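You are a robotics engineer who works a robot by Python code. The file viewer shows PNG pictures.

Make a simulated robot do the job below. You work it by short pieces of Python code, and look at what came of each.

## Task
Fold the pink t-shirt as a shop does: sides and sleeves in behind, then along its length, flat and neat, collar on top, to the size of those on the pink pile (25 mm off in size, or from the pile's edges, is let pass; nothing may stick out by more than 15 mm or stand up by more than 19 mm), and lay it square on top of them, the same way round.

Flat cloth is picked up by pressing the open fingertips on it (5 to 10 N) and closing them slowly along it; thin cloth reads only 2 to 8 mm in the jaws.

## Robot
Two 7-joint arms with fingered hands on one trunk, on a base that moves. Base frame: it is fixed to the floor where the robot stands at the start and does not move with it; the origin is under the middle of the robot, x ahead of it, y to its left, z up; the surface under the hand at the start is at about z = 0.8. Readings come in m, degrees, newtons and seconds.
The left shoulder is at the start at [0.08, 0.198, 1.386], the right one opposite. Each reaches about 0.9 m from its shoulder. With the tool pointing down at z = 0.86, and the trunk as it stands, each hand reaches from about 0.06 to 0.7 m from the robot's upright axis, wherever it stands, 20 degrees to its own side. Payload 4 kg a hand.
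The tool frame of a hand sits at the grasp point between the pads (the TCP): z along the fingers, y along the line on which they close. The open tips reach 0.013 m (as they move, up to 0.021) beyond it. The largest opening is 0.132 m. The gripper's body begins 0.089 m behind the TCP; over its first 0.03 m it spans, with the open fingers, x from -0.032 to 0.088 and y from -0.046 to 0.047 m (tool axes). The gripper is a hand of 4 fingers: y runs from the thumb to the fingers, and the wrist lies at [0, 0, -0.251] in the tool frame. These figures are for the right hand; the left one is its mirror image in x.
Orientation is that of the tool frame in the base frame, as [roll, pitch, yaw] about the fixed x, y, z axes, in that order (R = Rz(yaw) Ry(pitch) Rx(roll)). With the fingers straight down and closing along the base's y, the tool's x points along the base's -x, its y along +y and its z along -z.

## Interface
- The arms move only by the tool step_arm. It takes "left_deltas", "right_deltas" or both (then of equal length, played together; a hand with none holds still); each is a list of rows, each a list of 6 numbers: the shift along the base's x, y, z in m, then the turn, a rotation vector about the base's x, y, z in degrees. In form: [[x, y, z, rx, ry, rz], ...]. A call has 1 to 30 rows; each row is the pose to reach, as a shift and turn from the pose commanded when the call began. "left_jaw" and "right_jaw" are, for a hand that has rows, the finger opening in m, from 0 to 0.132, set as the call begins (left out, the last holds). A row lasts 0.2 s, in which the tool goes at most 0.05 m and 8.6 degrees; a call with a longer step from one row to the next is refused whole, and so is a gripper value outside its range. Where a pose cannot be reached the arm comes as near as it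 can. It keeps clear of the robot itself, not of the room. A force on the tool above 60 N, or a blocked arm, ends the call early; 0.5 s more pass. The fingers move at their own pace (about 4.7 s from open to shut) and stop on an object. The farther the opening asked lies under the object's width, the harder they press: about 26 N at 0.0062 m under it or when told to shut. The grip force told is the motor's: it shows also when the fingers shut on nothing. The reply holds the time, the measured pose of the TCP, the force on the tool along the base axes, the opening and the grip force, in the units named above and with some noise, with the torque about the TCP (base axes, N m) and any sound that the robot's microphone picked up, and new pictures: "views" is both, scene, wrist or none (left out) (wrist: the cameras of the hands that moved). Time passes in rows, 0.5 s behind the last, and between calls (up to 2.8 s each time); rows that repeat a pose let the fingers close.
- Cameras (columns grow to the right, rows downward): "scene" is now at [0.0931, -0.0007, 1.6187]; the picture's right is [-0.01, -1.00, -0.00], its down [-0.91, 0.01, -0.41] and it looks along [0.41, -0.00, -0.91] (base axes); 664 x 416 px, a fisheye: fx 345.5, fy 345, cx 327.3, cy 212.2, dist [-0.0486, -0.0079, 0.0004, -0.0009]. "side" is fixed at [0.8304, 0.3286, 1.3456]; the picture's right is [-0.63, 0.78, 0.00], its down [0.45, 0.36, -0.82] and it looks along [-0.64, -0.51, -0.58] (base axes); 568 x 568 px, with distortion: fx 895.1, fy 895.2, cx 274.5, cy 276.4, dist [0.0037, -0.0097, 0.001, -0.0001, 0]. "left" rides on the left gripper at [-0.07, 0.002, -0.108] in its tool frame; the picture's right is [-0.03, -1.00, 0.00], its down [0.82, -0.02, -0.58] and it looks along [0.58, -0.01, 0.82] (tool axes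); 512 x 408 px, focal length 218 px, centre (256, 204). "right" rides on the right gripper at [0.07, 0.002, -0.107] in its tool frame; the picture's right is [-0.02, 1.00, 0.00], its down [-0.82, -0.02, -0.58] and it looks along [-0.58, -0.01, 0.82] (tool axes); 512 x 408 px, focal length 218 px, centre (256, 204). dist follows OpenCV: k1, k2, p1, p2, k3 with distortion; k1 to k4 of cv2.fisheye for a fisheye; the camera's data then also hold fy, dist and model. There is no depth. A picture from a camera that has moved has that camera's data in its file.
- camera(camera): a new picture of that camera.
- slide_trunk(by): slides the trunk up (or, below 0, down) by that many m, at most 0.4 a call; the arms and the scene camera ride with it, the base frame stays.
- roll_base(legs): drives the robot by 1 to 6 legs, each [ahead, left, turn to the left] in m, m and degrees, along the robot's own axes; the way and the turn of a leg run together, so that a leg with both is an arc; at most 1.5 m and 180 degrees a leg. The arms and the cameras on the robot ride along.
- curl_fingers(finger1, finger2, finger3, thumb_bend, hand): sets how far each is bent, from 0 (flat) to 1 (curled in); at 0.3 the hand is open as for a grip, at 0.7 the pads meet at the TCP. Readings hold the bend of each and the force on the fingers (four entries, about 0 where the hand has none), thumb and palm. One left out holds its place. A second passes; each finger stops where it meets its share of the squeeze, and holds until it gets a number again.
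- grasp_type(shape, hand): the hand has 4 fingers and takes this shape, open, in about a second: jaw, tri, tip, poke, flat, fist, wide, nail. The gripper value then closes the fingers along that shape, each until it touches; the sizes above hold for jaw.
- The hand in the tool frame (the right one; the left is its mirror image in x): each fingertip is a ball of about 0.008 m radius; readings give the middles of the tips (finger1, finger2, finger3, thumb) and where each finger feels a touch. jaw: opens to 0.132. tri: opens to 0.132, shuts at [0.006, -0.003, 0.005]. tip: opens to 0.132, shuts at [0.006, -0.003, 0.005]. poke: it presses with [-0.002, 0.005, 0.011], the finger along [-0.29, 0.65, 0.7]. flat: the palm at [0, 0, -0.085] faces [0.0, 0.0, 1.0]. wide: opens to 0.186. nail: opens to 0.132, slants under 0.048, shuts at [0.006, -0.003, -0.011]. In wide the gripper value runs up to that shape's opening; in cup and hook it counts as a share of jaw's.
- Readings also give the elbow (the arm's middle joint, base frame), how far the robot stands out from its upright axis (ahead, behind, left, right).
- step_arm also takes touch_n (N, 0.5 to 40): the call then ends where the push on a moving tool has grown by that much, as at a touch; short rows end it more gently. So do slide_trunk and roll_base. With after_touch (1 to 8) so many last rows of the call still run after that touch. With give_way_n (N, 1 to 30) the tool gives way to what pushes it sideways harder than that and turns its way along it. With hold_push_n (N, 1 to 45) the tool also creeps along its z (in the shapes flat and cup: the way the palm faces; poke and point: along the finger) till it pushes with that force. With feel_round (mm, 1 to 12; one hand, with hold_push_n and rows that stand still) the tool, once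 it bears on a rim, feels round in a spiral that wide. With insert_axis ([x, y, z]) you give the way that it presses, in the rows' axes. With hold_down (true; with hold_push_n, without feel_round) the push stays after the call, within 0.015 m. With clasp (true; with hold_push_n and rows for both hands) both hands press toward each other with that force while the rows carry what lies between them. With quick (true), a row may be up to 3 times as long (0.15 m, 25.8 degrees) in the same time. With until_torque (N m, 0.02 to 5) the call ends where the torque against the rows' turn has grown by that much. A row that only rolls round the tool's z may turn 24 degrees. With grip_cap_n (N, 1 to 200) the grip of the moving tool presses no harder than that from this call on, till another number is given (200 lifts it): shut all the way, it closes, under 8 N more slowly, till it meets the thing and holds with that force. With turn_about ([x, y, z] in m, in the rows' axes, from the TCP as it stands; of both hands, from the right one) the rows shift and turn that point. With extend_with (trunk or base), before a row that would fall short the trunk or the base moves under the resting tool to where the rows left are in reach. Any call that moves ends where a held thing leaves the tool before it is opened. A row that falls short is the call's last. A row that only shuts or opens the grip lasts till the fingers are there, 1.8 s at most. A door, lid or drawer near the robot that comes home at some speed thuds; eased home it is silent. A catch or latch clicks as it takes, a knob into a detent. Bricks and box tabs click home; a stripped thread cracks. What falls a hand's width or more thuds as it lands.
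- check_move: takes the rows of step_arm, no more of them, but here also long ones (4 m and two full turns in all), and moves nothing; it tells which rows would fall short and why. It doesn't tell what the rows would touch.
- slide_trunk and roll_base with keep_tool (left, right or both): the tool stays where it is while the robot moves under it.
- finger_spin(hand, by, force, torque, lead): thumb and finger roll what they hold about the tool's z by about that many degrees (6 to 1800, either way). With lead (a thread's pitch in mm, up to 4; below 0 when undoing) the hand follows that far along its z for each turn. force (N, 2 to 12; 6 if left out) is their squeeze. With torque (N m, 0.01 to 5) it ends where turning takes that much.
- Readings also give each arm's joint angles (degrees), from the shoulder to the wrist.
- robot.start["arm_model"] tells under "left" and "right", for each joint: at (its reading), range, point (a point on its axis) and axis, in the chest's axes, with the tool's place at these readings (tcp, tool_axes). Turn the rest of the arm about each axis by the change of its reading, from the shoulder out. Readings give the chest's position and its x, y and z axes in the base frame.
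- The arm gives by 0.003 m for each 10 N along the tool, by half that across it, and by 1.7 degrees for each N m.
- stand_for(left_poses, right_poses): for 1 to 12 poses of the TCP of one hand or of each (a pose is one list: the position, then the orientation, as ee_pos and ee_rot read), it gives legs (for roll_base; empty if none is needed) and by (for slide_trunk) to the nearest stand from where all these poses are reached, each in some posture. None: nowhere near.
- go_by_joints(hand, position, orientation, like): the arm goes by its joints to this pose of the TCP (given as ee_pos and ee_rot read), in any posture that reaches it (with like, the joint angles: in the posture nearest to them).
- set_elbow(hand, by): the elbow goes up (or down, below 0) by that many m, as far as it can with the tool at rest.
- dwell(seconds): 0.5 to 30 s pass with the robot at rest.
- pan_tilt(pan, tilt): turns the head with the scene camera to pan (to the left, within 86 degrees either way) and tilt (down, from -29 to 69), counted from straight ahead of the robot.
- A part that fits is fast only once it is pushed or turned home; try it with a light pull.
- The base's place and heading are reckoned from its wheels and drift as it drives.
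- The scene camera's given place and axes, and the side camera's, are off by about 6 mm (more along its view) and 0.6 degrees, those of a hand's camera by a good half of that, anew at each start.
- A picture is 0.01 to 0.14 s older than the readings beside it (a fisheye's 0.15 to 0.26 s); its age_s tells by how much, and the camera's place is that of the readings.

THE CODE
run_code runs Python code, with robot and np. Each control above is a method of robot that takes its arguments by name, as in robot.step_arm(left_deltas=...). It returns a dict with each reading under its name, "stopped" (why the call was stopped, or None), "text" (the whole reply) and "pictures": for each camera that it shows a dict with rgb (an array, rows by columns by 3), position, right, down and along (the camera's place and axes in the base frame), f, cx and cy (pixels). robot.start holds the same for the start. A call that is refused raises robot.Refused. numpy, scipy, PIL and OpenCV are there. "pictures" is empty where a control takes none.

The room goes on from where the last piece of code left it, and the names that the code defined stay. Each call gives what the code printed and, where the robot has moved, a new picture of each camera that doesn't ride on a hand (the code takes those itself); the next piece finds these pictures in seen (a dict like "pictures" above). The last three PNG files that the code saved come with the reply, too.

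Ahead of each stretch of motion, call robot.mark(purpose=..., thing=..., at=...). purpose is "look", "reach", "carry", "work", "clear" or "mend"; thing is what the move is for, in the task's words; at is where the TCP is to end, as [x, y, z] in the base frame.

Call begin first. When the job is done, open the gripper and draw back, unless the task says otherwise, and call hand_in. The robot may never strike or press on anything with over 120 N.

Request:
begin()

```text
The code runs in /workdir/runs/start0.
clock: 0.0
left_ee_pos: [0.3662, 0.1287, 0.999]
left_ee_rot: [-179.9, -0.1, -179.9]
left_force: [0.0, 0.0, 0.0]
left_torque: [0.0, 0.0, 0.0]
left_width: 0.132
left_grip_force: 0.2
left_shape: jaw
left_bend: [0.3, 0.3, 0.3, 0.3]
left_finger forces: [0.1, 0.1, 0.1, 0.0, 0.0, 0.0]
left_fingertips: [[-0.0178, 0.0742, 0.0058], [0.0185, 0.0741, 0.0043], [0.0179, -0.0734, 0.0052], [-0.0172, -0.0736, 0.0051]]
left_joint angles: [-13.5, -51.9, 88.8, 75.1, 121.1, 146.6, -135.4]
left_elbow: [0.078, 0.198, 1.17]
right_ee_pos: [0.3434, -0.1812, 1.0427]
right_ee_rot: [179.9, -0.1, 179.8]
right_force: [0.0, 0.0, 0.0]
right_torque: [0.0, 0.0, 0.0]
right_width: 0.132
right_grip_force: 0.1
right_shape: jaw
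right_bend: [0.3, 0.3, 0.3, 0.3]
right_finger forces: [0.0, 0.1, 0.0, 0.0, 0.1, 0.0]
right_fingertips: [[0.0183, 0.0736, 0.0053], [-0.0177, 0.0746, 0.0049], [-0.0186, -0.0743, 0.0039], [0.018, -0.0738, 0.005]]
right_joint angles: [-3.5, -60.3, 93.8, 84.5, 105.8, 163.9, 19.5]
right_elbow: [0.057, -0.199, 1.183]
trunk travel left (down, up): [-0.796, 0.044]
robot x, y, heading: [0.0015, -0.0032, -0.1]
stands out: [0.46, 0.28, 0.29, 0.28]
chest position: [0.0011, -0.0001, 1.386]
chest axes: [[1.0, 0.0, -0.0008], [0.0, 1.0, 0.0001], [0.0008, -0.0001, 1.0]]
head pan, tilt: [-0.5, 65.9]
at 0 s; pictures: scene, side
```

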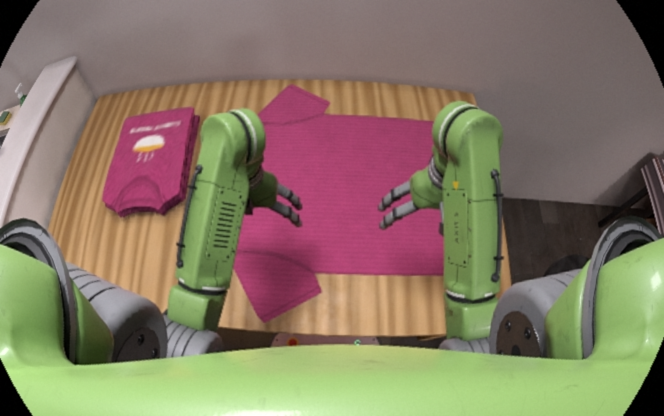

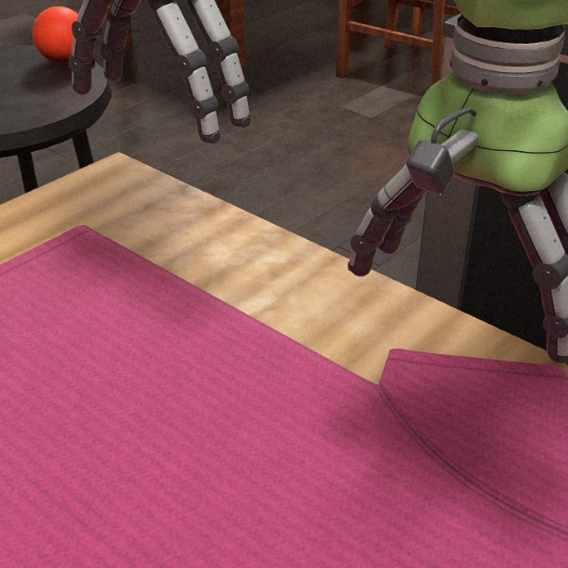

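```python
import numpy as np, cv2, json
from PIL import Image
print(robot.start.keys())
for k,v in robot.start['pictures'].items():
    print(k,{a:(b if a!='rgb' else b.shape) for a,b in v.items()})
print(robot.start['arm_model'])
P={}
for c in ['scene','side','left','right']:
    r=robot.camera(camera=c)
    P[c]=r['pictures'][c]
    print(c,{a:(b if a!='rgb' else b.shape) for a,b in P[c].items()})
def save(name,img,s=1):
    if s!=1: img=cv2.resize(img,None,fx=s,fy=s,interpolation=cv2.INTER_CUBIC)
    Image.fromarray(img).save(name)
save('scene0.png',P['scene']['rgb'],2.5)
save('l0.png',P['left']['rgb'],2)
save('r0.png',P['right']['rgb'],2)
```

```text
dict_keys(['stopped', 'text', 'clock', 'left_ee_pos', 'left_ee_rot', 'left_force', 'left_torque', 'left_width', 'left_grip_force', 'left_shape', 'left_bend', 'left_finger forces', 'left_fingertips', 'left_joint angles', 'left_elbow', 'right_ee_pos', 'right_ee_rot', 'right_force', 'right_torque', 'right_width', 'right_grip_force', 'right_shape', 'right_bend', 'right_finger forces', 'right_fingertips', 'right_joint angles', 'right_elbow', 'trunk travel left (down, up)', 'robot x, y, heading', 'stands out', 'chest position', 'chest axes', 'head pan, tilt', 'pictures', 'arm_model'])
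scene {'position': array([ 9.3100e-02, -7.0000e-04,  1.6187e+00]), 'right': array([-8.6e-03, -1.0e+00, -1.0e-04]), 'down': array([-0.9132,  0.0078, -0.4074]), 'along': array([ 0.4074, -0.0034, -0.9133]), 'f': 345.5, 'cx': 327.3, 'cy': 212.2, 'fy': 345.0, 'dist': array([-0.0486, -0.0079,  0.0004, -0.0009]), 'model': 'fisheye', 'age_s': 0.184, 'rgb': (416, 664, 3)}
right {'position': array([ 0.2741, -0.1788,  1.1501]), 'right': array([0.0277, 0.9996, 0.0031]), 'down': array([ 0.8165, -0.0244,  0.5769]), 'along': array([ 0.5768, -0.0135, -0.8168]), 'f': 218.3, 'cx': 256.0, 'cy': 204.0, 'age_s': 0.127, 'rgb': (408, 512, 3)}
left {'position': array([0.436 , 0.1302, 1.1071]), 'right': array([ 2.750e-02, -9.996e-01, -9.000e-04]), 'down': array([-0.815 , -0.0229,  0.5791]), 'along': array([-0.5788, -0.0152, -0.8153]), 'f': 218.3, 'cx': 256.0, 'cy': 204.0, 'age_s': 0.112, 'rgb': (408, 512, 3)}
side {'position': array([0.8304, 0.3286, 1.3456]), 'right': array([-0.6281,  0.7781,  0.    ]), 'down': array([ 0.4477,  0.3614, -0.8179]), 'along': array([-0.6365, -0.5138, -0.5753]), 'f': 895.1, 'cx': 274.5, 'cy': 276.4, 'fy': 895.2, 'dist': array([ 0.0037, -0.0097,  0.001 , -0.0001,  0.    ]), 'model': 'radial', 'age_s': 0.132, 'rgb': (568, 568, 3)}
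{'left': {'at': [-13.48, -51.91, 88.81, 75.11, 121.06, 146.57, -135.4], 'range': [[-107.0, 107.0], [-66.0, 124.0], [-26.0, 95.0], [2.0, 147.0], [-164.0, 164.0], [-164.0, 164.0], [-172.0, 172.0]], 'point': [[0.0789, 0.1977, 0.1002], [0.0789, 0.1976, 0.0002], [-0.0495, 0.2284, -0.1035], [0.0766, 0.1982, -0.2161], [0.1778, 0.174, -0.2128], [0.3648, 0.1291, -0.1349], [0.3648, 0.1291, -0.2049]], 'axis': [[-0.0008, 0.0001, 1.0], [-0.2331, -0.9725, -0.0001], [-0.2331, -0.9725, -0.0001], [-0.2331, -0.9725, -0.0001], [-0.9013, 0.216, -0.3754], [-0.6175, 0.6074, 0.4998], [0.0005, 0.0012, 1.0]], 'slides': [False, False, False, False, False, False, False], 'tcp': [0.3647, 0.1289, -0.3863], 'tool_axes': [[-1.0, -0.0019, 0.0005], [-0.0019, 1.0, -0.0012], [-0.0005, -0.0012, -1.0]]}, 'right': {'at': [-3.51, -60.27, 93.79, 84.53, 105.83, 163.95, 19.45], 'range': [[-107.0, 107.0], [-66.0, 124.0], [-26.0, 95.0], [2.0, 147.0], [-164.0, 164.0], [-164.0, 164.0], [-172.0, 172.0]], 'point': [[0.0789, -0.1974, 0.1003], [0.0789, -0.1974, 0.0002], [-0.0666, -0.2063, -0.0832], [0.0561, -0.1988, -0.2032], [0.159, -0.1925, -0.189], [0.3417, -0.1813, -0.0913], [0.3417, -0.1812, -0.1613]], 'axis': [[0.0008, -0.0001, -1.0], [0.0612, -0.9981, 0.0001], [0.0612, -0.9981, 0.0001], [0.0612, -0.9981, 0.0001], [0.8805, 0.054, 0.4709], [0.8176, 0.2866, -0.4994], [0.0005, 0.0011, -1.0]], 'slides': [False, False, False, False, False, False, False], 'tcp': [0.3418, -0.181, -0.3426], 'tool_axes': [[-1.0, 0.0028, -0.0005], [0.0028, 1.0, 0.0011], [0.0005, 0.0011, -1.0]]}}
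scene {'position': array([ 9.3100e-02, -7.0000e-04,  1.6187e+00]), 'right': array([-8.6e-03, -1.0e+00, -1.0e-04]), 'down': array([-0.9132,  0.0078, -0.4074]), 'along': array([ 0.4074, -0.0034, -0.9133]), 'f': 345.5, 'cx': 327.3, 'cy': 212.2, 'fy': 345.0, 'dist': array([-0.0486, -0.0079,  0.0004, -0.0009]), 'model': 'fisheye', 'age_s': 0.184, 'rgb': (416, 664, 3)}
side {'position': array([0.8304, 0.3286, 1.3456]), 'right': array([-0.6281,  0.7781,  0.    ]), 'down': array([ 0.4477,  0.3614, -0.8179]), 'along': array([-0.6365, -0.5138, -0.5753]), 'f': 895.1, 'cx': 274.5, 'cy': 276.4, 'fy': 895.2, 'dist': array([ 0.0037, -0.0097,  0.001 , -0.0001,  0.    ]), 'model': 'radial', 'age_s': 0.132, 'rgb': (568, 568, 3)}
left {'position': array([0.436 , 0.1302, 1.1071]), 'right': array([ 2.750e-02, -9.996e-01, -9.000e-04]), 'down': array([-0.815 , -0.0229,  0.5791]), 'along': array([-0.5788, -0.0152, -0.8153]), 'f': 218.3, 'cx': 256.0, 'cy': 204.0, 'age_s': 0.112, 'rgb': (408, 512, 3)}
right {'position': array([ 0.2741, -0.1788,  1.1501]), 'right': array([0.0277, 0.9996, 0.0031]), 'down': array([ 0.8165, -0.0244,  0.5769]), 'along': array([ 0.5768, -0.0135, -0.8168]), 'f': 218.3, 'cx': 256.0, 'cy': 204.0, 'age_s': 0.127, 'rgb': (408, 512, 3)}
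at 0 s; pictures: scene0.png, l0.png, r0.png
```

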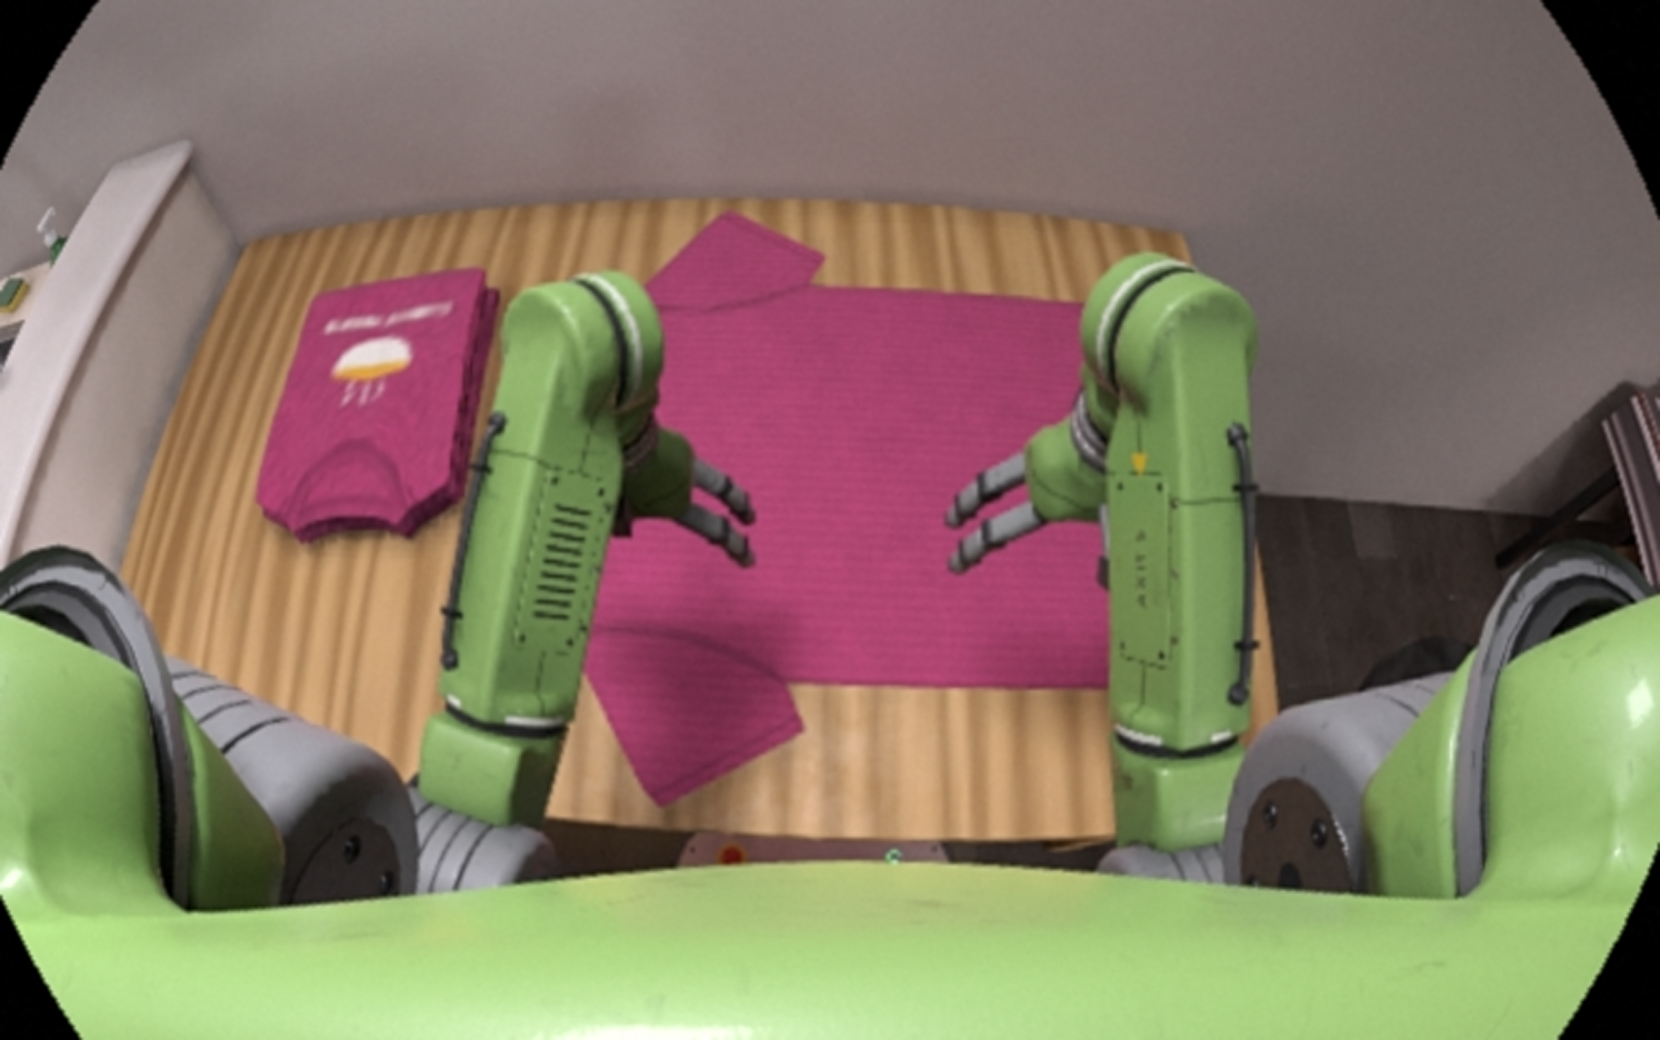

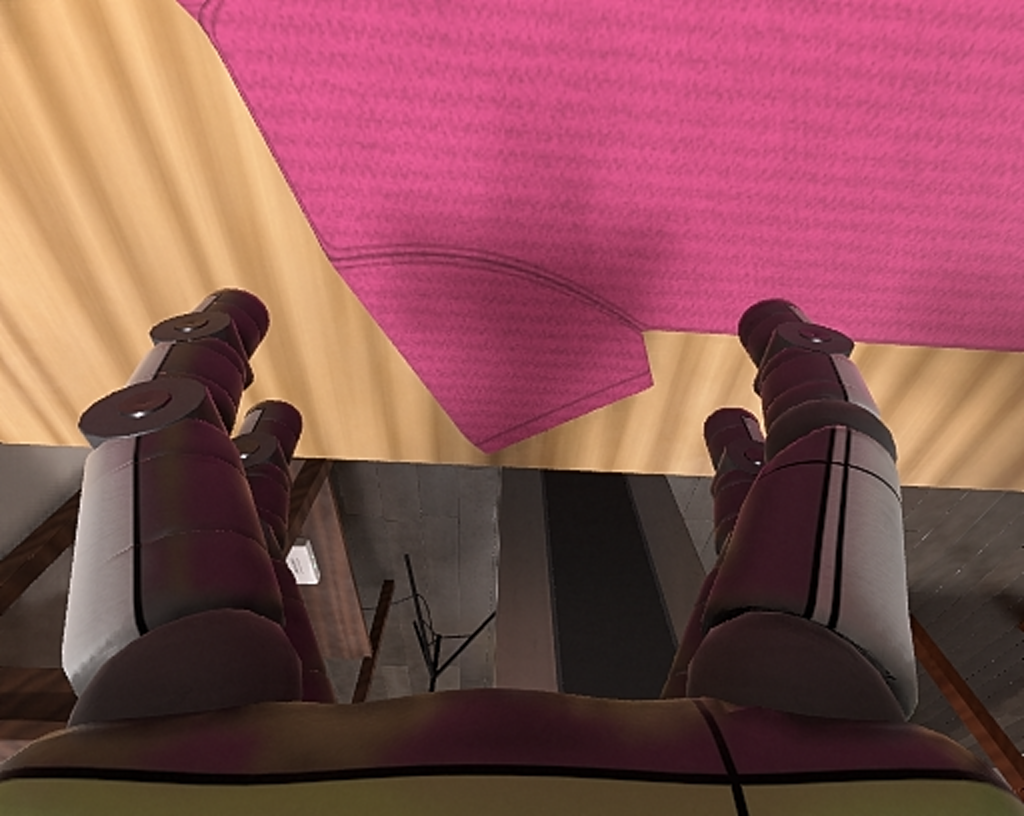

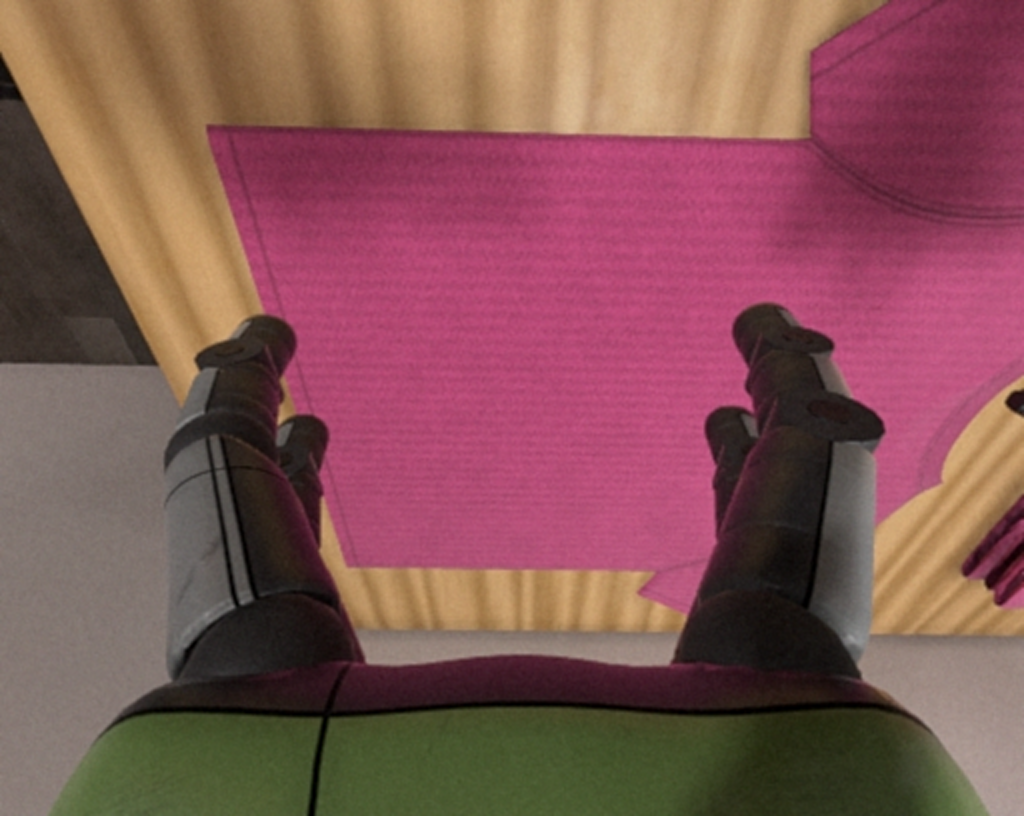

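```python
def proj(cam,pts):
    pts=np.asarray(pts,float); sh=pts.shape[:-1]
    d=pts.reshape(-1,3)-cam['position']
    X=d@cam['right'];Y=d@cam['down'];Z=d@cam['along']
    f=cam['f'];fy=cam.get('fy',f)
    m=cam.get('model')
    if m=='fisheye':
        r=np.hypot(X,Y);th=np.arctan2(r,Z);k=cam['dist']
        td=th*(1+k[0]*th**2+k[1]*th**4+k[2]*th**6+k[3]*th**8)
        s=td/np.maximum(r,1e-9);u=f*X*s+cam['cx'];v=fy*Y*s+cam['cy']
    else:
        Zs=np.where(Z>1e-3,Z,np.nan)
        x=X/Zs;y=Y/Zs
        if m=='radial':
            k=cam['dist'];r2=x*x+y*y;q=1+k[0]*r2+k[1]*r2**2+k[4]*r2**3
            x,y=x*q+2*k[2]*x*y+k[3]*(r2+2*x*x),y*q+k[2]*(r2+2*y*y)+2*k[3]*x*y
        u=f*x+cam['cx'];v=fy*y+cam['cy']
    return np.stack([u,v],-1).reshape(sh+(2,))
def ray(cam,u,v):
    f=cam['f'];fy=cam.get('fy',f);m=cam.get('model')
    x=(u-cam['cx'])/f;y=(v-cam['cy'])/fy
    if m=='fisheye':
        td=np.hypot(x,y);k=cam['dist'];th=td
        for i in range(30): th=td/(1+k[0]*th**2+k[1]*th**4+k[2]*th**6+k[3]*th**8)
        d=np.array([x/td*np.sin(th),y/td*np.sin(th),np.cos(th)])
    else:
        d=np.array([x,y,1.])
    w=d[0]*cam['right']+d[1]*cam['down']+d[2]*cam['along']
    return w/np.linalg.norm(w)
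def hit(cam,u,v,z=0.8):
    w=ray(cam,u,v);t=(z-cam['position'][2])/w[2];return cam['position']+t*w
def tri(obs):
    A=np.zeros((3,3));b=np.zeros(3)
    for cam,u,v in obs:
        w=ray(cam,u,v);M=np.eye(3)-np.outer(w,w);A+=M;b+=M@cam['position']
    p=np.linalg.solve(A,b)
    return p,[float(np.linalg.norm(np.cross(p-c['position'],ray(c,u,v)))) for c,u,v in obs]
def ortho(cam,z=0.8,xr=(0.05,1.0),yr=(-0.5,0.85),res=0.001,grid=0.05):
    xs=np.arange(xr[1],xr[0],-res);ys=np.arange(yr[1],yr[0],-res)
    Yg,Xg=np.meshgrid(ys,xs)
    uv=proj(cam,np.stack([Xg,Yg,np.full_like(Xg,z)],-1))
    uv=np.nan_to_num(uv,nan=-10).astype(np.float32)
    im=cv2.remap(cam['rgb'],uv[...,0],uv[...,1],cv2.INTER_CUBIC)
    if grid:
        ov=im.copy()
        for x in np.arange(np.ceil(xr[0]/grid)*grid,xr[1],grid):
            r=int(round((xr[1]-x)/res));cv2.line(ov,(0,r),(im.shape[1],r),(255,255,255),1)
        for y in np.arange(np.ceil(yr[0]/grid)*grid,yr[1],grid):
            c=int(round((yr[1]-y)/res));cv2.line(ov,(c,0),(c,im.shape[0]),(255,255,255),1)
        im=cv2.addWeighted(im,0.75,ov,0.25,0)
        for x in np.arange(np.ceil(xr[0]/grid)*grid,xr[1],grid):
            r=int(round((xr[1]-x)/res));cv2.putText(im,'%.2f'%x,(2,r+4),cv2.FONT_HERSHEY_SIMPLEX,0.4,(0,255,255),1)
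        for y in np.arange(np.ceil(yr[0]/grid)*grid,yr[1],grid):
            c=int(round((yr[1]-y)/res));cv2.putText(im,'%.2f'%y,(c-16,12),cv2.FONT_HERSHEY_SIMPLEX,0.4,(0,255,255),1)
    return im
np.set_printoptions(precision=4,suppress=True,linewidth=160)
P0=dict(P)
sc,sd,L,R=P['scene'],P['side'],P['left'],P['right']
def S(u,v,s): return ((u+.5)/s-.5,(v+.5)/s-.5)
print('near armpit',tri([(sc,*S(786,682,2.5)),(sd,380,385),(L,*S(643,330,2)),(R,*S(811,139,2))]))
print('near sleeve low',tri([(sc,*S(804,729,2.5)),(sd,390,349),(L,*S(653,384,2)),(R,*S(811,50,2))]))
print('near sleeve tip',tri([(sc,*S(664,807,2.5)),(L,*S(487,453,2))]))
print('near hem',tri([(sd,84,225),(R,*S(207,125,2))]))
print('far sleeve low',tri([(sc,*S(826,257,2.5)),(R,*S(638,593,2))]))
save('o_scene.png',ortho(sc))
save('o_r.png',ortho(R))
save('o_l.png',ortho(L))
```

```text
near armpit (array([0.2988, 0.0265, 0.8017]), [0.0035566915733236198, 0.0037755056715023222, 0.003516679283260947, 0.0029153938453592774])
near sleeve low (array([0.2518, 0.0085, 0.8032]), [0.004318755025469655, 0.005340681618525093, 0.00366316865007927, 0.0025531706428028856])
near sleeve tip (array([0.1712, 0.1459, 0.8051]), [0.0005958720463187617, 0.0005958720463187533])
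near hem (array([ 0.2846, -0.3877,  0.8004]), [0.00472320934530531, 0.004723209345305188])
far sleeve low (array([ 0.8402, -0.017 ,  0.8006]), [0.001551148416070892, 0.0015511484160709752])
at 0 s; pictures: o_scene.png, o_r.png, o_l.png
```

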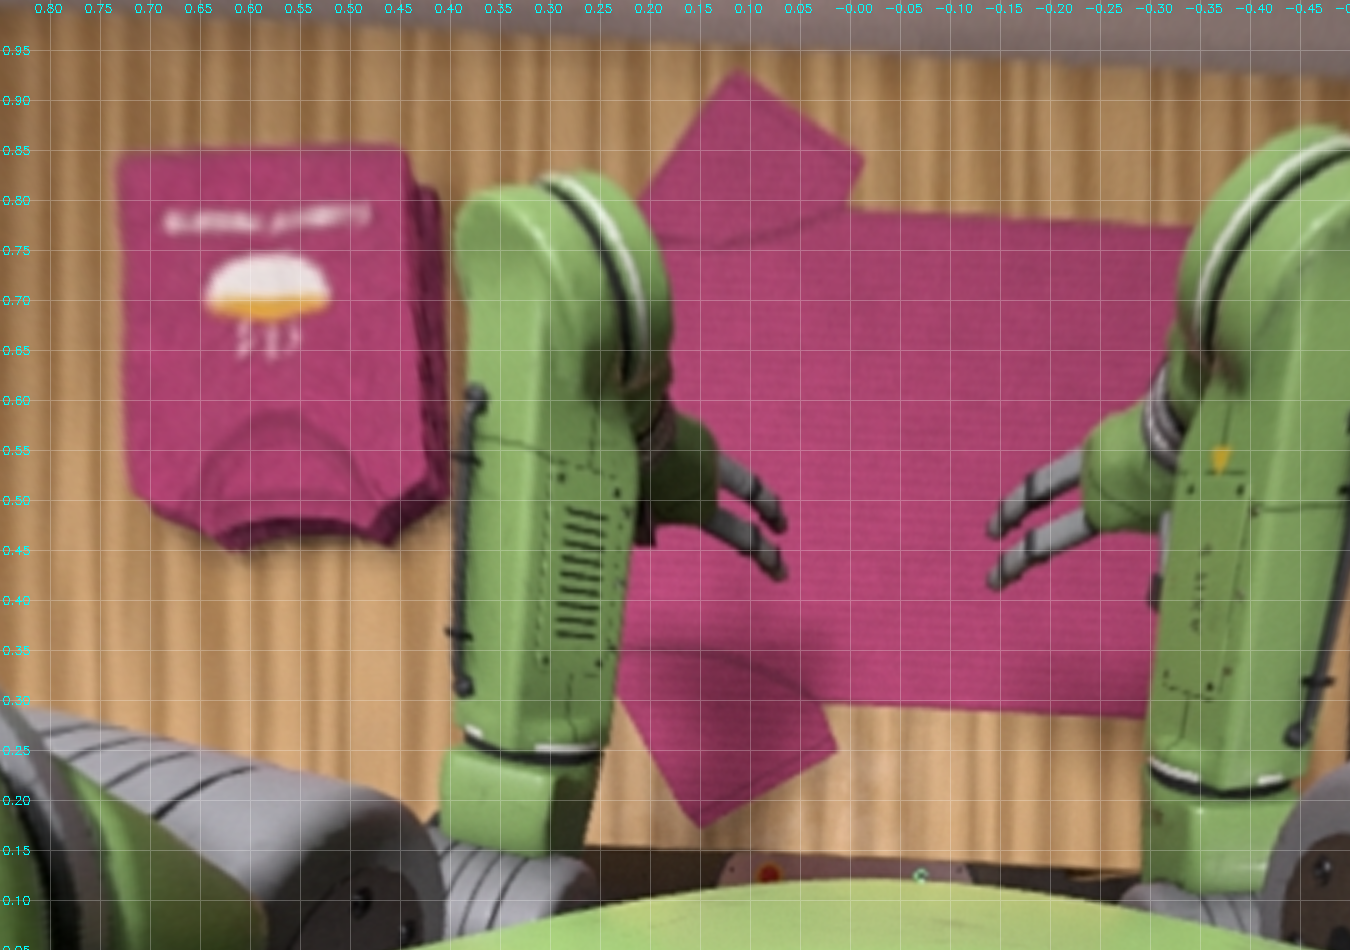

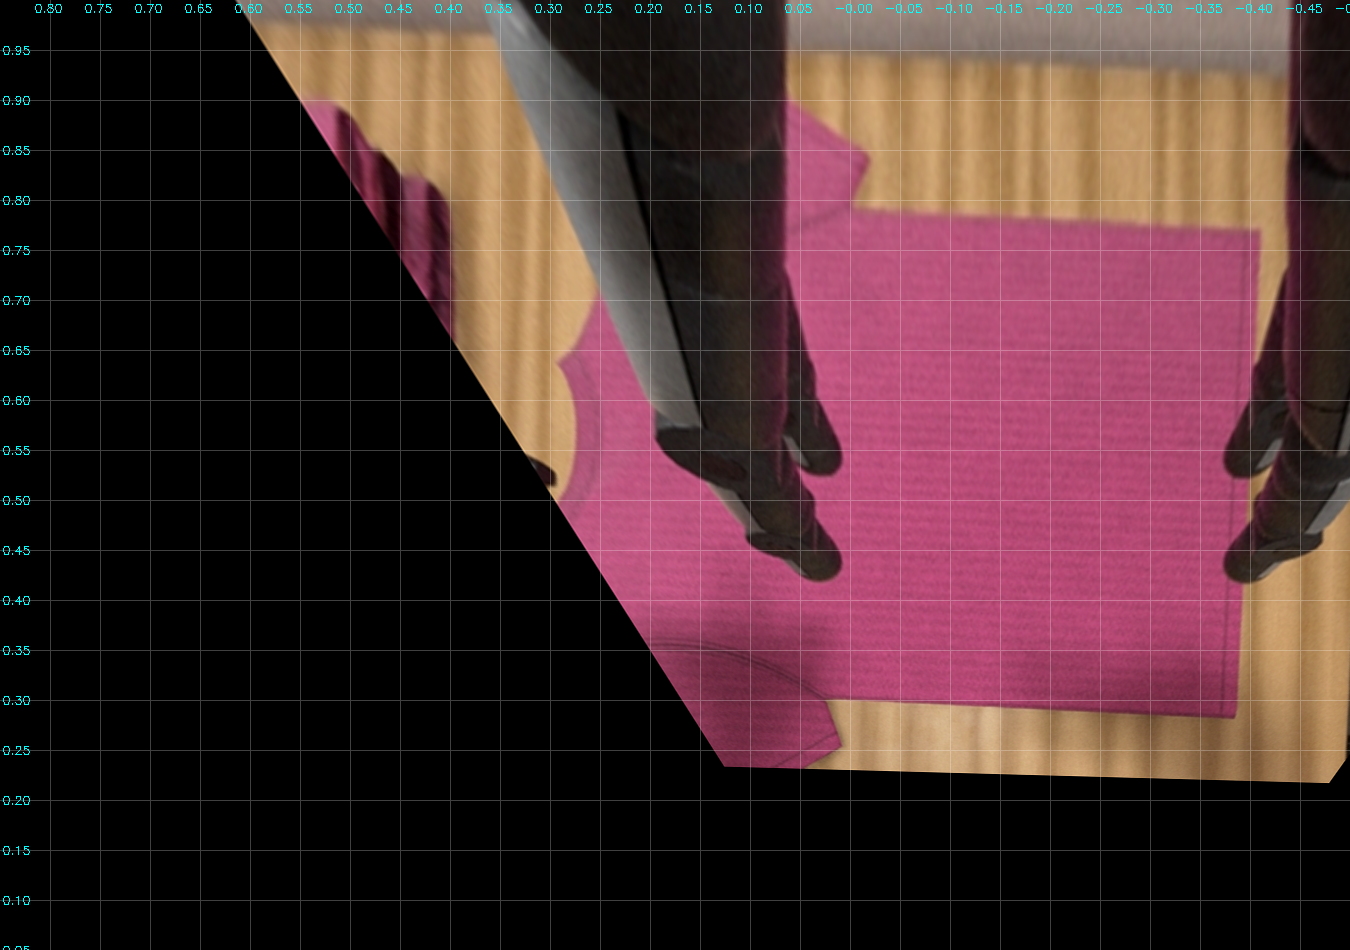

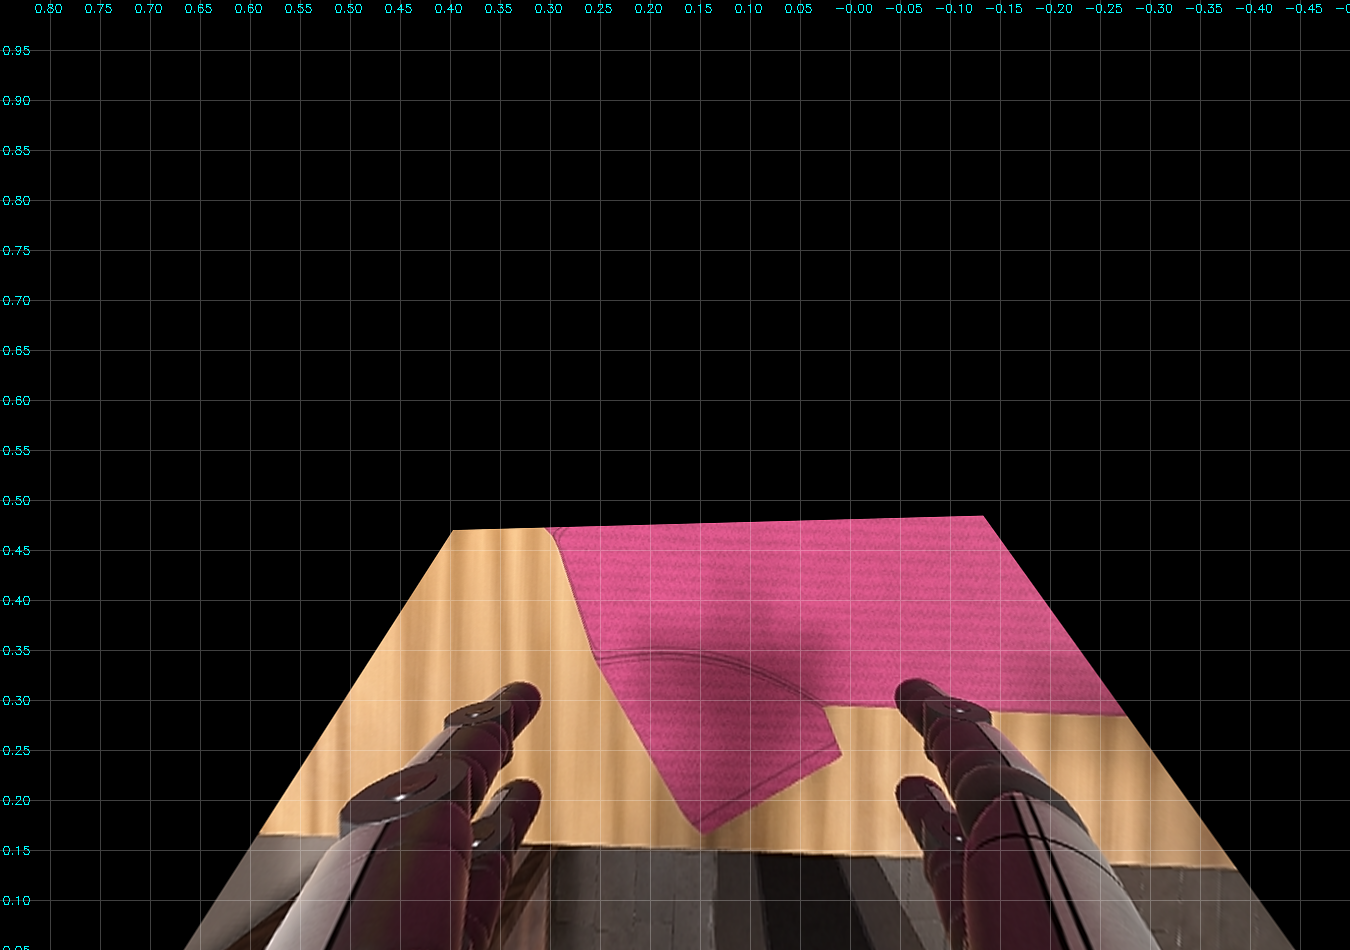

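```python
def avg(c,n=8):
    ims=[];cam=None
    for i in range(n):
        cam=robot.camera(camera=c)['pictures'][c];ims.append(cam['rgb'].astype(np.float32))
    cam=dict(cam);cam['rgb']=np.clip(np.mean(ims,0),0,255).astype(np.uint8);return cam
sc=avg('scene');R=avg('right');L=avg('left',3)
P0.update(scene=sc,right=R,left=L)
save('pile.png',ortho(sc,z=0.853,xr=(0.36,0.88),yr=(0.32,0.78),res=0.0005))
save('pile_raw.png',sc['rgb'][95:230,90:215],8)
save('pile_r.png',R['rgb'][160:330,420:512],7)
# column edges from left camera
for u,v in [(497,475),(497,680),(543,475),(556,690),(626,480),(690,640),(667,480),(712,565)]:
    w=ray(L,*S(u,v,2));print(u,v,w, 'dy/dx',w[1]/w[0], 'y at x=0',L['position'][1]-L['position'][0]*w[1]/w[0])
```

```text
497 475 [-0.6955  0.0166 -0.7184] dy/dx -0.023865817814156313 y at x=0 0.14060549656697216
497 680 [-0.9223  0.0051 -0.3864] dy/dx -0.005565164946423281 y at x=0 0.13262641191664057
543 475 [-0.6914 -0.0873 -0.7172] dy/dx 0.12627136068760783 y at x=0 0.075145686740203
556 690 [-0.9226 -0.1085 -0.3702] dy/dx 0.11761634996071055 y at x=0 0.07891927141713022
626 480 [-0.674  -0.2665 -0.6889] dy/dx 0.39540738177247087 y at x=0 -0.04219761845279729
690 640 [-0.8313 -0.3607 -0.4229] dy/dx 0.4338343551121154 y at x=0 -0.058951778828882306
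667 480 [-0.6546 -0.3472 -0.6716] dy/dx 0.5304763835743238 y at x=0 -0.10108770323840519
712 565 [-0.7423 -0.4152 -0.5259] dy/dx 0.5593910461247842 y at x=0 -0.11369449611040591
at 0 s; pictures: pile.png, pile_raw.png, pile_r.png
```

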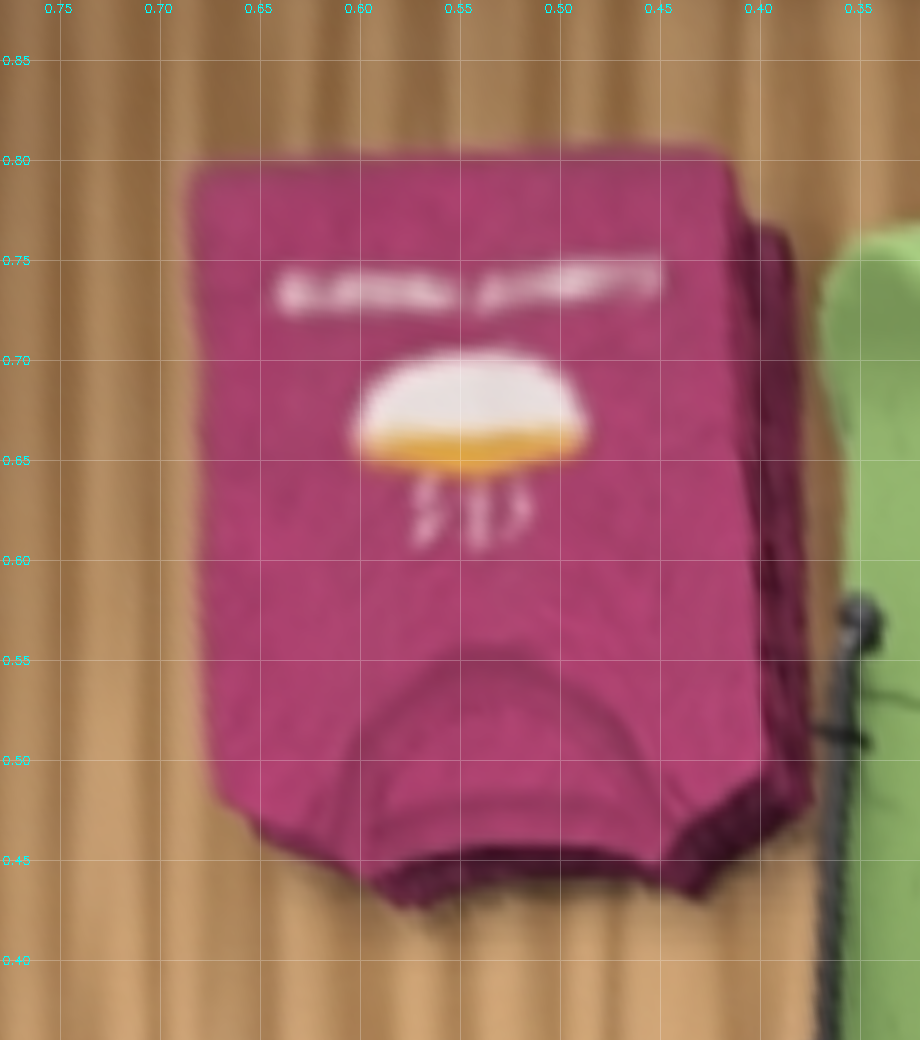

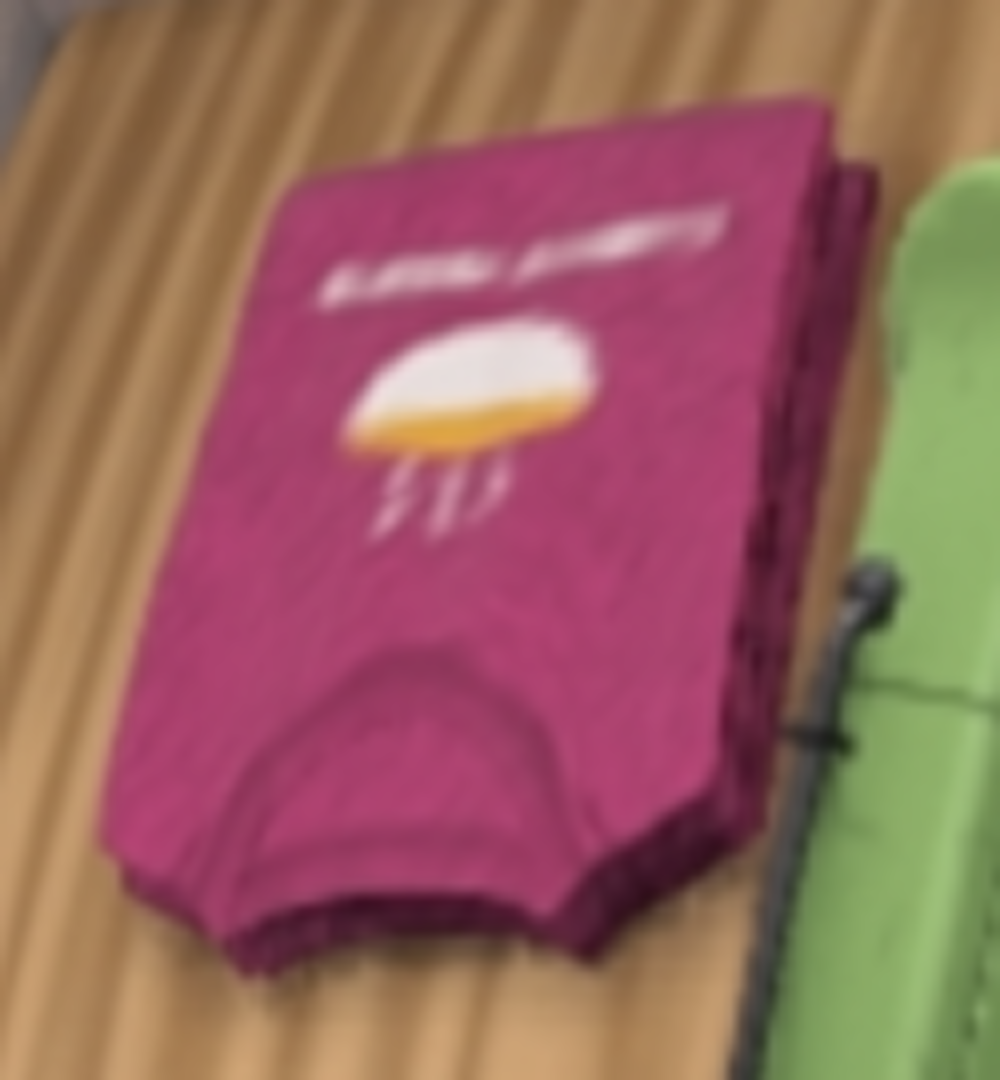

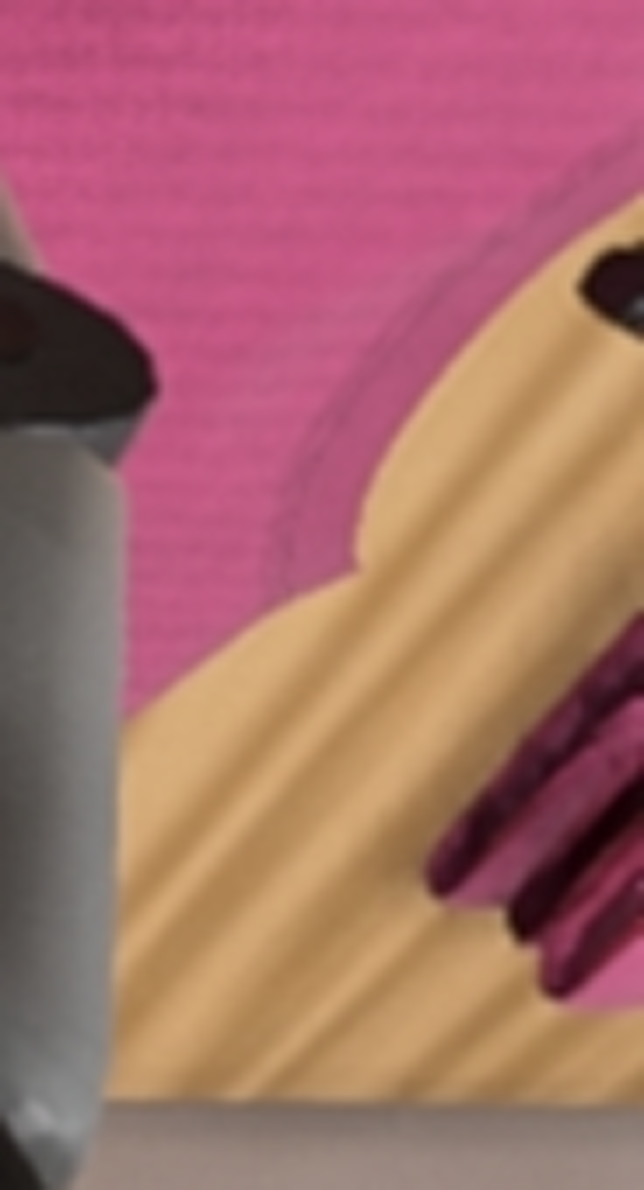

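```python
from scipy.spatial.transform import Rotation as Rot, Slerp
from scipy.optimize import least_squares
for u,v in [(1260,495),(1400,503),(1500,513)]:
    print('wall foot',hit(sc,*S(u,v,2.5),z=0))
for u,v in [(245,243),(1187,235),(125,560),(550,818),(1110,836)]:
    print('table',hit(sc,*S(u,v,2.5)))
print('table near right corner',hit(sd,120,152))
AM=robot.start['arm_model']
def fk(h,q):
    m=AM[h];Rm=np.eye(3);t=np.zeros(3);pts=[]
    for i in range(7):
        p=np.array(m['point'][i]);a=np.array(m['axis'][i]);a=a/np.linalg.norm(a)
        pts.append(Rm@p+t)
        Ri=Rot.from_rotvec(a*np.radians(q[i]-m['at'][i])).as_matrix()
        t=t+Rm@(p-Ri@p);Rm=Rm@Ri
    return Rm@np.array(m['tcp'])+t,Rm@np.array(m['tool_axes']).T,pts
def ik(h,p,Rt,chest,q0=None,head=0):
    m=AM[h];rg=np.array(m['range']);q0=np.array(m['at'] if q0 is None else q0,float)
    Rc=Rot.from_euler('z',head,degrees=True).as_matrix()
    pl=Rc.T@(np.array(p)-chest);Rl=Rc.T@Rt
    def f(q):
        pp,RR,_=fk(h,q)
        return np.r_[(pp-pl)*1000,Rot.from_matrix(RR@Rl.T).as_rotvec()*200,(q-q0)*0.003]
    s=least_squares(f,np.clip(q0,rg[:,0]+1.1,rg[:,1]-1.1),bounds=(rg[:,0]+1,rg[:,1]-1),max_nfev=60)
    return s.x,np.linalg.norm(s.fun[:3]),np.degrees(np.linalg.norm(s.fun[3:6])/200)
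R0=np.diag([-1.,1,-1])
def ori(yaw,tilt=0,roll=0):
    # tilt>0: wrist goes to the yawed +x side (fingers point back); roll>0: wrist goes to yawed -y side
    return Rot.from_euler('z',yaw,degrees=True).as_matrix()@Rot.from_euler('y',tilt,degrees=True).as_matrix()@Rot.from_euler('x',roll,degrees=True).as_matrix()@R0
print(ori(0,30)[:,2])
for bx in [0,0.06,0.12]:
  for dz in [0,-0.1,-0.2]:
    ch=np.array([bx,0,1.386+dz]);out=[]
    for h,p,o in [('left',(0.19,0.10,0.82),ori(31)),('left',(0.42,0.09,1.02),ori(0,10)),('left',(0.63,0.08,0.835),ori(-36,0)),('left',(0.63,0.08,0.835),ori(-36,25)),('right',(0.28,-0.34,0.82),ori(-3)),('right',(0.5,-0.35,0.835),ori(-3,35)),
                  ('left',(0.90,0.07,0.82),ori(-36,-30)),('left',(0.90,0.07,0.82),ori(-36,-15)),('right',(0.775,-0.365,0.82),ori(-3,-10)),('left',(0.47,0.09,0.835),ori(31,-45))]:
        q,e,a=ik(h,p,o,ch);out.append('%3.0f/%2.0f'%(e,a))
    print(bx,dz,out)
```

```text
wall foot [ 0.8992 -1.039  -0.    ]
wall foot [ 0.8817 -1.4971  0.    ]
wall foot [ 0.8549 -1.9237  0.    ]
table [0.9948 0.951  0.8   ]
table [ 0.9172 -0.5327  0.8   ]
table [0.4226 0.9678 0.8   ]
table [0.1546 0.2606 0.8   ]
table [ 0.1298 -0.2849  0.8   ]
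table near right corner [ 0.1327 -0.4967  0.8   ]
[-0.5    0.    -0.866]
0 0 ['  0/ 0', '  0/ 0', '  0/ 0', ' 36/12', '  0/ 0', ' 13/ 5', '118/21', '130/23', ' 58/13', '  0/ 0']
0 -0.1 ['  0/ 0', ' 43/14', '  0/ 0', ' 20/ 7', '  0/ 0', '  0/ 0', ' 79/20', ' 95/21', ' 30/ 8', '  0/ 0']
0 -0.2 ['  6/ 2', ' 69/29', '  0/ 0', ' 10/ 4', '  0/ 0', ' 20/ 3', ' 56/16', ' 72/18', ' 16/ 5', '  0/ 0']
0.06 0 ['  0/ 0', '  8/ 3', '  0/ 0', ' 15/ 5', '  0/ 0', '  0/ 0', ' 74/19', ' 89/18', ' 26/ 6', '  0/ 0']
0.06 -0.1 ['  0/ 0', ' 39/17', '  0/ 0', '  0/ 0', '  0/ 0', '  0/ 0', ' 41/15', ' 58/14', '  3/ 1', '  0/ 0']
0.06 -0.2 ['  5/ 2', ' 66/30', '  0/ 0', '  0/ 0', '  2/ 1', ' 19/10', ' 25/10', ' 38/11', '  0/ 0', '  0/ 0']
0.12 0 ['  0/ 0', '  7/ 3', '  0/ 0', '  0/ 0', '  0/ 0', '  0/ 0', ' 35/16', ' 53/12', '  0/ 0', '  0/ 0']
0.12 -0.1 ['  0/ 0', ' 45/16', '  0/ 0', '  0/ 0', '  0/ 0', '  0/ 0', ' 17/10', ' 25/ 7', '  0/ 0', '  0/ 0']
0.12 -0.2 ['  4/ 2', ' 75/29', '  0/ 0', ' 10/ 4', '  5/ 2', ' 34/ 7', '  7/ 4', '  9/ 3', '  0/ 0', '  0/ 0']
at 0 s; pictures: none, as the robot has not moved
```

```python
def RPY(Rm): return Rot.from_matrix(Rm).as_euler('xyz',degrees=True).tolist()
def Rof(r): return Rot.from_euler('xyz',r,degrees=True).as_matrix()
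st=robot.start
cmd={h:(np.array(st[h+'_ee_pos'],float),Rof(st[h+'_ee_rot'])) for h in ['left','right']}
def rows_for(h,poses):
    p0,Q0=cmd[h]
    return [list(map(float,np.r_[np.array(p)-p0,np.degrees(Rot.from_matrix(Q@Q0.T).as_rotvec())])) for p,Q in poses]
for bx in [0,0.08,0.15]:
    s=np.array([bx,0,0])
    Lp=[((0.205,0.10,0.86),ori(31)),((0.205,0.10,0.82),ori(31)),((0.27,0.10,0.93),ori(20)),((0.41,0.09,0.98),ori(0,0)),((0.56,0.08,0.93),ori(-22,15)),((0.62,0.08,0.835),ori(-36,28))]
    Rp=[((0.28,-0.34,0.86),ori(-3)),((0.28,-0.34,0.82),ori(-3)),((0.31,-0.34,0.87),ori(-3,5)),((0.38,-0.345,0.9),ori(-3,15)),((0.45,-0.35,0.87),ori(-3,25)),((0.48,-0.35,0.835),ori(-3,35))]
    r=robot.check_move(left_deltas=rows_for('left',[(np.array(p)-s,Q) for p,Q in Lp]),right_deltas=rows_for('right',[(np.array(p)-s,Q) for p,Q in Rp]))
    print(bx,r['text'],'\n')
r=robot.stand_for(left_poses=[[0.895,0.065,0.82]+RPY(ori(-36,-30)),[0.69,0.08,0.98]+RPY(ori(0,-35)),[0.47,0.09,0.835]+RPY(ori(31,-45))],right_poses=[[0.775,-0.365,0.82]+RPY(ori(-3,0)),[0.58,-0.355,0.835]+RPY(ori(-3,-35))])
print(r['text'])
```

```text
0 left hand would fall short: row 6 (row 6: the arm is stretched; short by 0.073 m and 12.0 degrees; no clear posture reaches the last pose from here; it does with the base 0.1 m ahead and 0.0 to the left and the trunk moved by -0.15; with extend_with the robot looks for a place from which the rows are in reach)
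right hand would fall short: row 1, 2, 3, 4, 5, 6 (row 1: the arm would meet the robot's body; short by 0.184 m and 2.0 degrees; the last pose is in reach with the trunk moved by -0.15 m; with extend_with the robot looks for a place from which the rows are in reach)
left fingertips at the last pose, as now bent (base frame): [[0.674, 0.132, 0.823], [0.648, 0.151, 0.84], [0.561, 0.031, 0.839], [0.587, 0.012, 0.823]]
right fingertips at the last pose, as now bent (base frame): [[0.465, -0.275, 0.842], [0.495, -0.277, 0.821], [0.487, -0.424, 0.821], [0.458, -0.423, 0.842]] 

0.08 left hand would fall short: row 6 (row 6: the arm is stretched; short by 0.02 m and 3.0 degrees; the last pose is in reach with the trunk moved by -0.05 m; with extend_with the robot looks for a place from which the rows are in reach)
right hand would fall short: row 1, 2, 3, 4, 5, 6 (row 1: the arm would meet the robot's body; short by 0.211 m and 2.0 degrees; another posture of the arm reaches the last pose; with extend_with the robot looks for a place from which the rows are in reach)
left fingertips at the last pose, as now bent (base frame): [[0.594, 0.132, 0.823], [0.568, 0.151, 0.84], [0.481, 0.031, 0.839], [0.507, 0.012, 0.823]]
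right fingertips at the last pose, as now bent (base frame): [[0.385, -0.275, 0.842], [0.415, -0.277, 0.821], [0.407, -0.424, 0.821], [0.378, -0.423, 0.842]] 

0.15 right hand would fall short: row 1, 2, 3, 4, 5, 6 (row 1: the arm would meet the robot's body; short by 0.246 m and 2.0 degrees; another posture of the arm reaches the last pose; with extend_with the robot looks for a place from which the rows are in reach)
left fingertips at the last pose, as now bent (base frame): [[0.524, 0.132, 0.823], [0.498, 0.151, 0.84], [0.411, 0.031, 0.839], [0.437, 0.012, 0.823]]
right fingertips at the last pose, as now bent (base frame): [[0.315, -0.275, 0.842], [0.345, -0.277, 0.821], [0.337, -0.424, 0.821], [0.308, -0.423, 0.842]] 

legs: [[0.15, -0.075, 0.0]]
by: -0.2
at 0 s; pictures: scene, side
```

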